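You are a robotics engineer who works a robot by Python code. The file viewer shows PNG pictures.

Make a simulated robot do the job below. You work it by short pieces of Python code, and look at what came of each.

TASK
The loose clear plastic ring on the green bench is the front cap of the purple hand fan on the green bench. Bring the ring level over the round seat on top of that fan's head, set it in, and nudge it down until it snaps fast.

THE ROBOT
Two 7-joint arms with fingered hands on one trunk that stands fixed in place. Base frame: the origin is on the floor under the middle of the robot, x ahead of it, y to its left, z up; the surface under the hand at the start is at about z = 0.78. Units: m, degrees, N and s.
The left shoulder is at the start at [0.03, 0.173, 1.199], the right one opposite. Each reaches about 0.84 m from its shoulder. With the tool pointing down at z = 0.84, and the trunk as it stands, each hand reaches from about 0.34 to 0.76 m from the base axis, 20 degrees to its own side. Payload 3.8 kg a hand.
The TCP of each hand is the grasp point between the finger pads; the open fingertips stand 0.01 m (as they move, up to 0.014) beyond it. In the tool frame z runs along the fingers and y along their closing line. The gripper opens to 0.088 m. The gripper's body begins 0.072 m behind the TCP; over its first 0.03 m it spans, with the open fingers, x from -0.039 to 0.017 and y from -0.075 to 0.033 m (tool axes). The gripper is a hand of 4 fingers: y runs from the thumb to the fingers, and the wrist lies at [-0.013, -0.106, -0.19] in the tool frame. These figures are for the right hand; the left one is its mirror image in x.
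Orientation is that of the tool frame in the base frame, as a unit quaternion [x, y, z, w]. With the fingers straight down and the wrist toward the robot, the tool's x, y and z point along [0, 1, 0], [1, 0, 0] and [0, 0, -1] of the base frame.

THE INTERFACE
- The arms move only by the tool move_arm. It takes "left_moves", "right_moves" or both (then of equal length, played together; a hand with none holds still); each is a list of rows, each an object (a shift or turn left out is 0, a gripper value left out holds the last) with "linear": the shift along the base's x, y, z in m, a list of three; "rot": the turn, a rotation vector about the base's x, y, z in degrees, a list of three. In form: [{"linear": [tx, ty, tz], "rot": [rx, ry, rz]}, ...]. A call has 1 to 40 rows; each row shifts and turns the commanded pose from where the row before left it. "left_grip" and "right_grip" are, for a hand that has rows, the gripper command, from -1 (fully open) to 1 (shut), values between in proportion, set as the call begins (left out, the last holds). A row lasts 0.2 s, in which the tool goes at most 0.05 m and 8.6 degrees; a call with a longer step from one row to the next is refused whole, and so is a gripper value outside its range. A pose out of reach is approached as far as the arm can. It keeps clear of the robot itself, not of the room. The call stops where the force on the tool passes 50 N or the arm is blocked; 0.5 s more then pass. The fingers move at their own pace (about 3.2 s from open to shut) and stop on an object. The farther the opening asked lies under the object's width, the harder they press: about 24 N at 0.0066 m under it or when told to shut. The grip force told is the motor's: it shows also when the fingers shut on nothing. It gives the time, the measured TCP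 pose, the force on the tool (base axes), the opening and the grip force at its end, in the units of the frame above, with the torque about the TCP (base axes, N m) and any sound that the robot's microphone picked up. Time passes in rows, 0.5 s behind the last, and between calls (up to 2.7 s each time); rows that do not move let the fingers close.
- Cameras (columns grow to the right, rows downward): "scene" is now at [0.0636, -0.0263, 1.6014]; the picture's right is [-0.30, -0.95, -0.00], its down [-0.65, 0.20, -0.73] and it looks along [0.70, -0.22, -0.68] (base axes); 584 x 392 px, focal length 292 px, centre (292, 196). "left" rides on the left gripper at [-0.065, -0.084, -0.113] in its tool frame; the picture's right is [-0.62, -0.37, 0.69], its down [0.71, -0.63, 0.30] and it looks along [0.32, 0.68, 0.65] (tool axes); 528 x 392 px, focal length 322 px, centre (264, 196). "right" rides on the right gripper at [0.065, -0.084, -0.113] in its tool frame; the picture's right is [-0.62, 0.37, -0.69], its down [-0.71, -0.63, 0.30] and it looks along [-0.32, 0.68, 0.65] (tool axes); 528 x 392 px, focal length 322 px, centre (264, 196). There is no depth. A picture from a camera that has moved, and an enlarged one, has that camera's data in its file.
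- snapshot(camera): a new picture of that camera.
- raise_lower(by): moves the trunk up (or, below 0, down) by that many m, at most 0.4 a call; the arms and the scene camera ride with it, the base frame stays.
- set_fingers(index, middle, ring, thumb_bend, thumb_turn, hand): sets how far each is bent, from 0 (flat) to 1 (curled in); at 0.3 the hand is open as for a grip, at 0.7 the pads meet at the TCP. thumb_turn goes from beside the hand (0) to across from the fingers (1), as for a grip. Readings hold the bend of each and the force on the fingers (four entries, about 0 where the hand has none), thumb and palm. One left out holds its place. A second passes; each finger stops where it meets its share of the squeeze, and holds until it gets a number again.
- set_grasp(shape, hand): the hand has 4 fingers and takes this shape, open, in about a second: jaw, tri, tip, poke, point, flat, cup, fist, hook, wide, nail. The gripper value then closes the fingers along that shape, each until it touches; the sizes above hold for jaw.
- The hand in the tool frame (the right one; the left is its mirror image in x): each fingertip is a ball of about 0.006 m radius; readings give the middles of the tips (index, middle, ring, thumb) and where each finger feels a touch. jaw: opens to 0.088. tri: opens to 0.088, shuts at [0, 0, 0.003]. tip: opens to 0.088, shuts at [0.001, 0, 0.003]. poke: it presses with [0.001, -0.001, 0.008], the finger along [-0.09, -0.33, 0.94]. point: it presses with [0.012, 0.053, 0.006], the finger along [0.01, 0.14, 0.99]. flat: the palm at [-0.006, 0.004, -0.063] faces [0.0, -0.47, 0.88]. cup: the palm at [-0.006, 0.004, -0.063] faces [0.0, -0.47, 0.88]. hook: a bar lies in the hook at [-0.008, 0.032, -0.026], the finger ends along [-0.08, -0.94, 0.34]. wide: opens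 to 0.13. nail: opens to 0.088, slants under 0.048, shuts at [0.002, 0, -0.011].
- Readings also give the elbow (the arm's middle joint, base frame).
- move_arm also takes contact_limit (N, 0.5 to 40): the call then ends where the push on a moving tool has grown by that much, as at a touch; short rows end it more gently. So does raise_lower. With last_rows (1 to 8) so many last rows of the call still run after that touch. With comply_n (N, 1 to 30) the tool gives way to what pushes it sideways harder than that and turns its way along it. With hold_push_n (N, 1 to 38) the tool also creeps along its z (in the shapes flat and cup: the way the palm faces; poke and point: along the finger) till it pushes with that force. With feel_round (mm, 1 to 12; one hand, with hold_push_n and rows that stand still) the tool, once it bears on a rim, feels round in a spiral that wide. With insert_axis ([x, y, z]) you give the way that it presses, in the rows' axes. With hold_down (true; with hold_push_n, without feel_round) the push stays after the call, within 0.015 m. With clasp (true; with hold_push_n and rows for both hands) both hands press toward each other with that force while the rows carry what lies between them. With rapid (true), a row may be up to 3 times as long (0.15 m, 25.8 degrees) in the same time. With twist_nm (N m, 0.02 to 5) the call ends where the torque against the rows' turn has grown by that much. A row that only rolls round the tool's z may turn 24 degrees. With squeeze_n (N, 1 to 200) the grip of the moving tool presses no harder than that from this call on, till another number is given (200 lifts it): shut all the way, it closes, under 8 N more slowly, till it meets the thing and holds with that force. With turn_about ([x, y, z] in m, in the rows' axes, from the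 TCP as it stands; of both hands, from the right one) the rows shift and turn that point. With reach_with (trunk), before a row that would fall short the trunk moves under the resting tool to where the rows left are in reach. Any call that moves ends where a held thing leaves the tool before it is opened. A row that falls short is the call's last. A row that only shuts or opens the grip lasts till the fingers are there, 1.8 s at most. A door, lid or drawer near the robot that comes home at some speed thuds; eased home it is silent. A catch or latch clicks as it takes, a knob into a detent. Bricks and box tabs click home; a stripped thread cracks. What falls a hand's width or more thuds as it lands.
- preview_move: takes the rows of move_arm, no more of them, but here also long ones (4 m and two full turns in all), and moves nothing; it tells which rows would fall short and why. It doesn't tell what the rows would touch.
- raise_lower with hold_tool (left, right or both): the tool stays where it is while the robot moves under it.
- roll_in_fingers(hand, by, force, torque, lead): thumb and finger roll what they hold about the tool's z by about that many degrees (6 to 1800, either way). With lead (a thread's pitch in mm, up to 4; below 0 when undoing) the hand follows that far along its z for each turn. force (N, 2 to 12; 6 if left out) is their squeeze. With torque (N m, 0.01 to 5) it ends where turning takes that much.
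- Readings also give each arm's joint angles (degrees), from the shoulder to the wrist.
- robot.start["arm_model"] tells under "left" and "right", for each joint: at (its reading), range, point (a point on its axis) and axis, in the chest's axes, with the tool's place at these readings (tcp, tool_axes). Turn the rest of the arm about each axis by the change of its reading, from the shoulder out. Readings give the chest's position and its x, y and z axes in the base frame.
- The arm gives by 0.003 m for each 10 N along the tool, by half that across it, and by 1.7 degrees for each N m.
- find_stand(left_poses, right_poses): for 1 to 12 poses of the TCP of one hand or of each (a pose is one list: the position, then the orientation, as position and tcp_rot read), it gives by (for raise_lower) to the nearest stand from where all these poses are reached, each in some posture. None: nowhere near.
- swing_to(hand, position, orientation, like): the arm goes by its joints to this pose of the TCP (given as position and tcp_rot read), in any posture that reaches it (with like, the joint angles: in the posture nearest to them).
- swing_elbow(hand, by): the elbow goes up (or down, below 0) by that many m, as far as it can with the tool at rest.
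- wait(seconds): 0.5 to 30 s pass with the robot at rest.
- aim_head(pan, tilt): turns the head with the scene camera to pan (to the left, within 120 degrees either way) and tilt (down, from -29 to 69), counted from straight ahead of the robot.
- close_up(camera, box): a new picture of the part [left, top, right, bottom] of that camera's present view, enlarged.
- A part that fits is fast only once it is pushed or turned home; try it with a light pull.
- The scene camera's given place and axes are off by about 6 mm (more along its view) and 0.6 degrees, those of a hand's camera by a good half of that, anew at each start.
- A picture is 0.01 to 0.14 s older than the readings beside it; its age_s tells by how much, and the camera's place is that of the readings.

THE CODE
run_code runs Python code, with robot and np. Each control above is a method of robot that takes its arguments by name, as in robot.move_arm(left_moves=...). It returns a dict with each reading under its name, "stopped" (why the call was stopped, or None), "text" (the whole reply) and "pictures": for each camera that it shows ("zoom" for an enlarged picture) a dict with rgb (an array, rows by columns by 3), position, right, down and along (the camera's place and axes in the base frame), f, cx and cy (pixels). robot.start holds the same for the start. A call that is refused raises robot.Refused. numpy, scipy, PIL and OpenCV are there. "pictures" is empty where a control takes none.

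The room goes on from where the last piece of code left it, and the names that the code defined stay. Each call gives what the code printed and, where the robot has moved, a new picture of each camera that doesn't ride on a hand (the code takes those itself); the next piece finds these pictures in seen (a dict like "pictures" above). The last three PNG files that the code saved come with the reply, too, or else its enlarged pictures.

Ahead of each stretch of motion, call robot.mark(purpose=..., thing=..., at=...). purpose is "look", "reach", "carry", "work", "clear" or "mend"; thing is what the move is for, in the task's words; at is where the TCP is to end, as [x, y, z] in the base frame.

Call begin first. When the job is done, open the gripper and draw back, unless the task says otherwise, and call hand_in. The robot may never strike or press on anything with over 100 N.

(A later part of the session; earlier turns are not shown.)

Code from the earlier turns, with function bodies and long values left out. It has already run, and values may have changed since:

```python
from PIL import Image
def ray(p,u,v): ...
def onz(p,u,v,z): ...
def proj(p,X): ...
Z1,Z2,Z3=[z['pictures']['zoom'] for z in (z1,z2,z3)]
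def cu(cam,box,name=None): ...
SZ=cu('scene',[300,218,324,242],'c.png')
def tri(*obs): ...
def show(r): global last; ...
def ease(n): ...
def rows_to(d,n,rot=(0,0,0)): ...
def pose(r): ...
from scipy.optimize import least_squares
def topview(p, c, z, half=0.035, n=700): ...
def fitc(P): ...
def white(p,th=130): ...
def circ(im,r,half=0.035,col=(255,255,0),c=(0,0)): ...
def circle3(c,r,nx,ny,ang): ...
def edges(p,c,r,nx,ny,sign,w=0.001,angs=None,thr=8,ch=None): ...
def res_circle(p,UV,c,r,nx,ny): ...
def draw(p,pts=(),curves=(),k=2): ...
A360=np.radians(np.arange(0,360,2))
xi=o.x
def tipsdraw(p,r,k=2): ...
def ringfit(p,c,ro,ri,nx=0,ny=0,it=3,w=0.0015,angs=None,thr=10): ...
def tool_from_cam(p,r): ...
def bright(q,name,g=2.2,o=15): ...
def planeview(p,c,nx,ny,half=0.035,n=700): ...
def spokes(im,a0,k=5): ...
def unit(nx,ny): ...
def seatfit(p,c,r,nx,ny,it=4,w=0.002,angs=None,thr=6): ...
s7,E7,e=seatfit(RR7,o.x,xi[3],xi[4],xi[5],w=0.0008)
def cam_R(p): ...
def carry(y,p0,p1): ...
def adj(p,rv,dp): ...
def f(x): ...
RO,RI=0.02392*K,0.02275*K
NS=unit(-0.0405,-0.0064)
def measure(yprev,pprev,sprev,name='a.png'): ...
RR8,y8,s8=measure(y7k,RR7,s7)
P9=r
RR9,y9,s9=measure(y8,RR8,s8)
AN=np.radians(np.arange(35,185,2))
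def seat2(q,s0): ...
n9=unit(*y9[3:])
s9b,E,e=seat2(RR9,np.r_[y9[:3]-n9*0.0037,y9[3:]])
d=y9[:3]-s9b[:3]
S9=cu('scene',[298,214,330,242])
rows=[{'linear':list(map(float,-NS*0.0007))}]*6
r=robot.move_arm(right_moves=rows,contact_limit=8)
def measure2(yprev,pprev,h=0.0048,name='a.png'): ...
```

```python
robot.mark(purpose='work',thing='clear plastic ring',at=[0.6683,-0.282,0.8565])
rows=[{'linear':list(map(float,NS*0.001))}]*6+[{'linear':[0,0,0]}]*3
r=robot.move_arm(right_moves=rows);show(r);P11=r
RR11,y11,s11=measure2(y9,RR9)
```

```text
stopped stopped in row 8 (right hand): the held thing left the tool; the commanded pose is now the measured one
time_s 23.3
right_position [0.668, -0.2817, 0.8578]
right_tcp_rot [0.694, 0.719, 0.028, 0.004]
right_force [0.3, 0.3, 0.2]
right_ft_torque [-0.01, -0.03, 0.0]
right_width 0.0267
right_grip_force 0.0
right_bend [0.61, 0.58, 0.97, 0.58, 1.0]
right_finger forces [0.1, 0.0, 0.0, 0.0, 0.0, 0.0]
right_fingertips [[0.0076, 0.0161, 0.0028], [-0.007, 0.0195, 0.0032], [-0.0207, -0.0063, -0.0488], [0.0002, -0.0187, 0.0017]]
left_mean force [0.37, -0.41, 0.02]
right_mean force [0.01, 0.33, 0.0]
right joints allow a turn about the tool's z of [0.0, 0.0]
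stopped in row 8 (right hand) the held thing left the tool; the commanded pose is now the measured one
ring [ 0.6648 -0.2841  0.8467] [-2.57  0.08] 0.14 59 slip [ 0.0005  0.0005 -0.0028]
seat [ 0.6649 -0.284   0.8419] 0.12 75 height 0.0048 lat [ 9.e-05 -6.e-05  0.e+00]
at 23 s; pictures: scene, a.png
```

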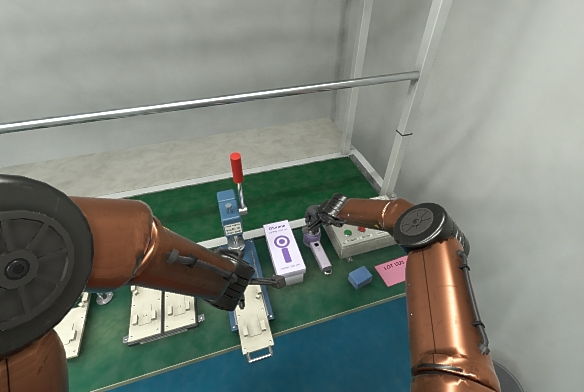

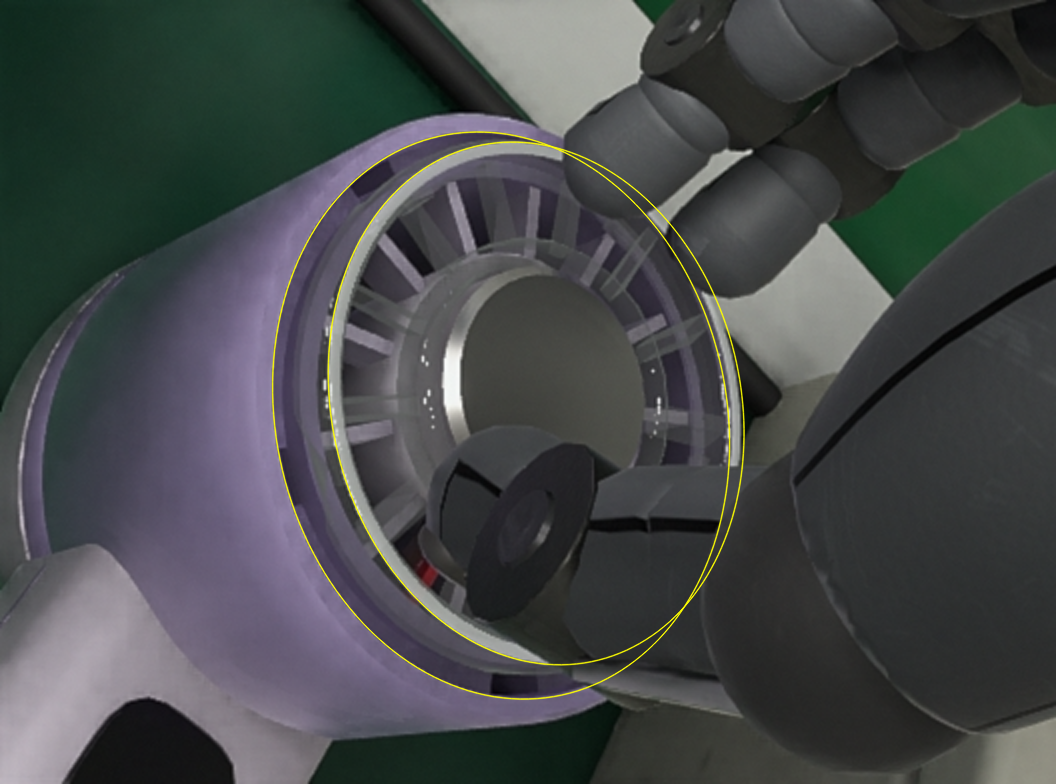

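```python
Pa=np.array(P11['right_position']);goal=np.array([0.56,-0.34,0.99])
ctrl=[Pa,Pa+[-0.003,0,0.07],goal+[0.05,0.03,-0.015],goal]
n=9;t=np.linspace(0,1,n+1);s=t*t*(3-2*t)*0.7+0.3*t
pts=np.array([(1-u)**3*ctrl[0]+3*u*(1-u)**2*ctrl[1]+3*u*u*(1-u)*ctrl[2]+u**3*ctrl[3] for u in s])
rows=[{'linear':list(map(float,d))} for d in np.diff(pts,axis=0)]
robot.mark(purpose='clear',thing='clear plastic ring',at=list(map(float,goal)))
r=robot.move_arm(right_moves=rows,right_grip=-1);show(r);P12=r
R12=robot.snapshot(camera='right')['pictures']['right']
u,v=proj(R12,s11[:3])[0];print(u,v)
RF12=cu('right',[u-67,v-50,u+67,v+50]);Image.fromarray(draw(RF12)).save('a.png')
S12=cu('scene',[300,218,324,242]);Image.fromarray(np.hstack([SZ['rgb'],S12['rgb']])).save('b.png')
S13=cu('scene',[270,205,380,315]);Image.fromarray(np.hstack([Z1['rgb'],S13['rgb']])).save('c.png')
```

```text
stopped None
time_s 25.9
right_position [0.56, -0.3405, 0.9915]
right_tcp_rot [0.694, 0.719, 0.028, 0.004]
right_force [-0.9, -0.3, 0.0]
right_ft_torque [-0.01, -0.01, -0.02]
right_width 0.0827
right_grip_force 0.1
right_bend [0.3, 0.3, 0.95, 0.34, 0.97]
right_finger forces [0.0, 0.0, 0.0, 0.0, 0.0, 0.0]
right_fingertips [[0.0084, 0.0505, 0.0022], [-0.0071, 0.049, 0.0025], [-0.0205, -0.0066, -0.0456], [0.0007, -0.05, 0.0013]]
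right joints allow a turn about the tool's z of [0.0, 0.0]
153.31147331246686 172.73927319556753
at 26 s; pictures: scene, a.png, b.png, c.png
```

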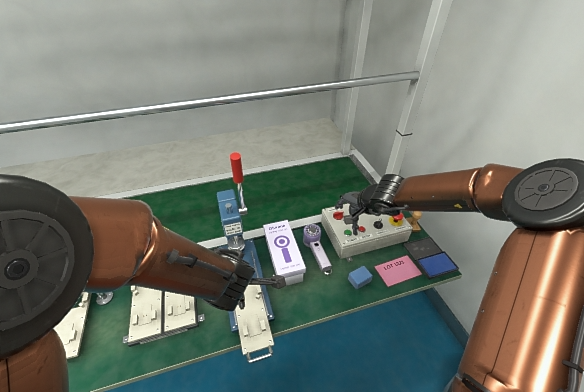

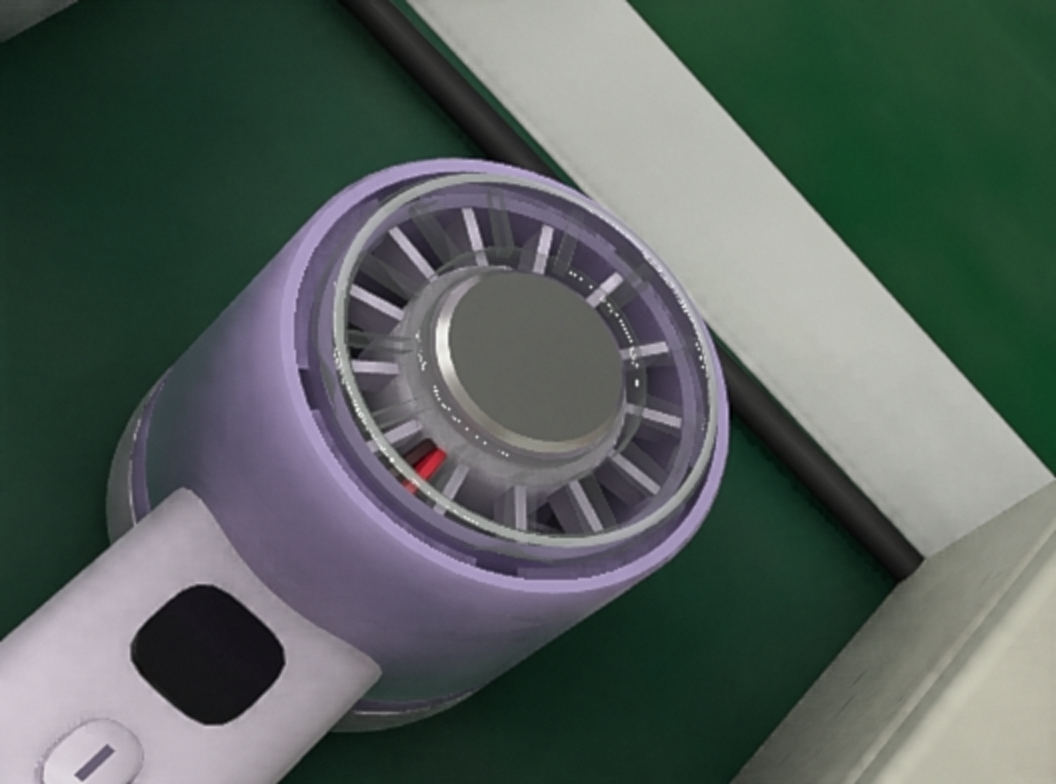

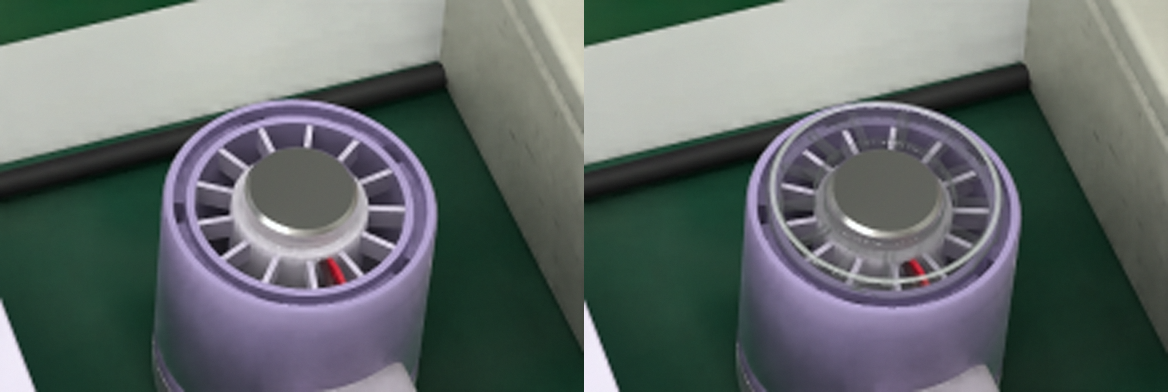

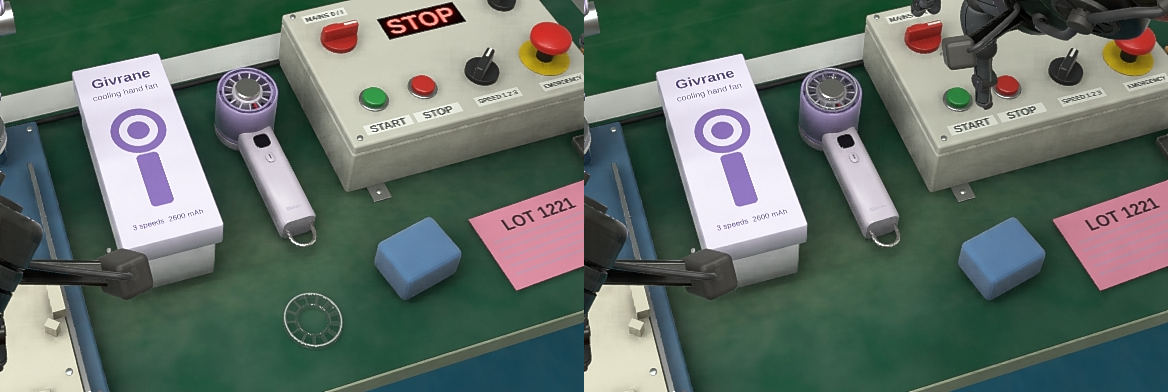

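```python
Hs=np.array([(440,170),(350,215),(298,320),(315,410),(380,500),(470,562),(560,580),(660,550)])/2
o=least_squares(lambda y:res_circle(RF12,Hs,y,xi[3],*s11[3:]),s11[:3])
sF,E,e=seatfit(RF12,o.x,xi[3],*s7[3:],w=0.0008,angs=np.radians(np.arange(55,290,2)),thr=4);print(sF,np.degrees(sF[3:]),e,len(E))
nF=unit(*sF[3:])
yF,Eo,Ei,e=ringfit(RF12,sF[:3]+nF*0.0048,RO,RI,*sF[3:],w=0.0006,thr=5);print(yF,np.degrees(yF[3:]),e,len(Eo))
d=yF[:3]-sF[:3];print('height',d@nF,'lat',d-nF*(d@nF),'tilt',np.degrees(np.arccos(nF@unit(*yF[3:]))))
Image.fromarray(draw(RF12,(),[circle3(sF[:3],xi[3],*sF[3:],A360),circle3(yF[:3],RO,*yF[3:],A360)])).save('a.png')
```

```text
[ 0.66638762 -0.2815343   0.84124383 -0.04413665 -0.00936975] [-2.52884383 -0.53684698] 0.10615426610753032 118
[ 0.66593017 -0.28156523  0.84635976 -0.03355785 -0.01191982] [-1.92272336 -0.68295545] 0.20528109466817987 102
height 0.005131184799130846 lat [-2.31206445e-04  1.70966404e-05 -1.00444870e-05] tilt 0.6225836674785608
at 26 s; pictures: a.png
```

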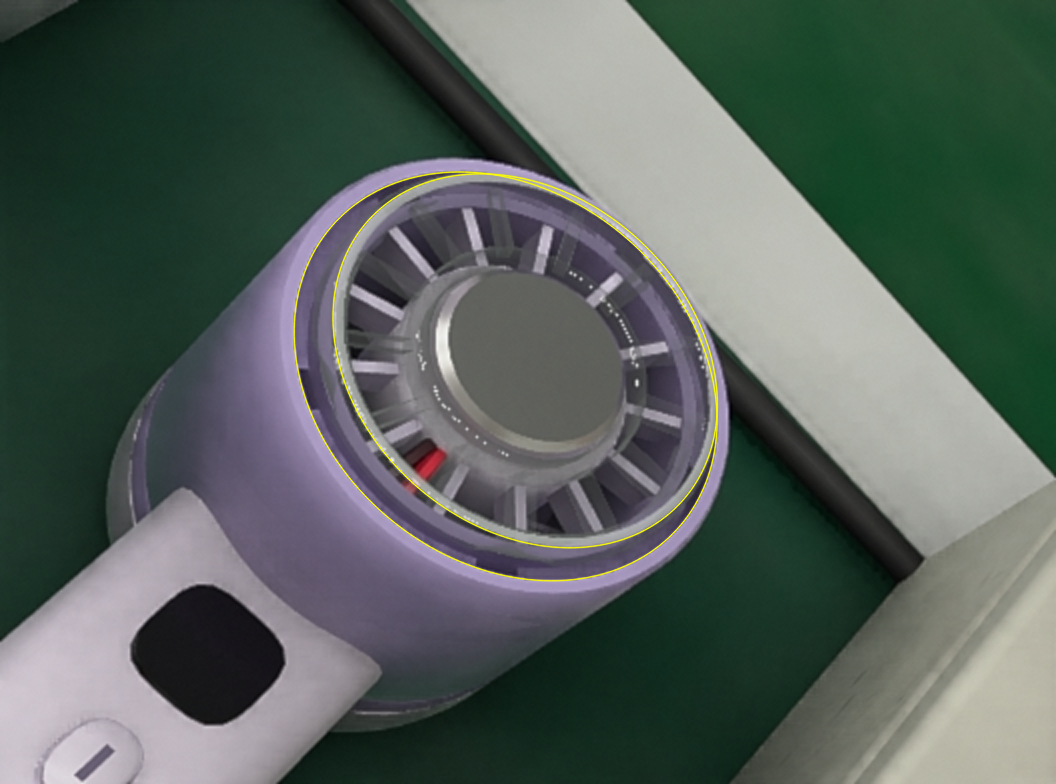

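Request:
hand_in()

```text
Handed in.
```

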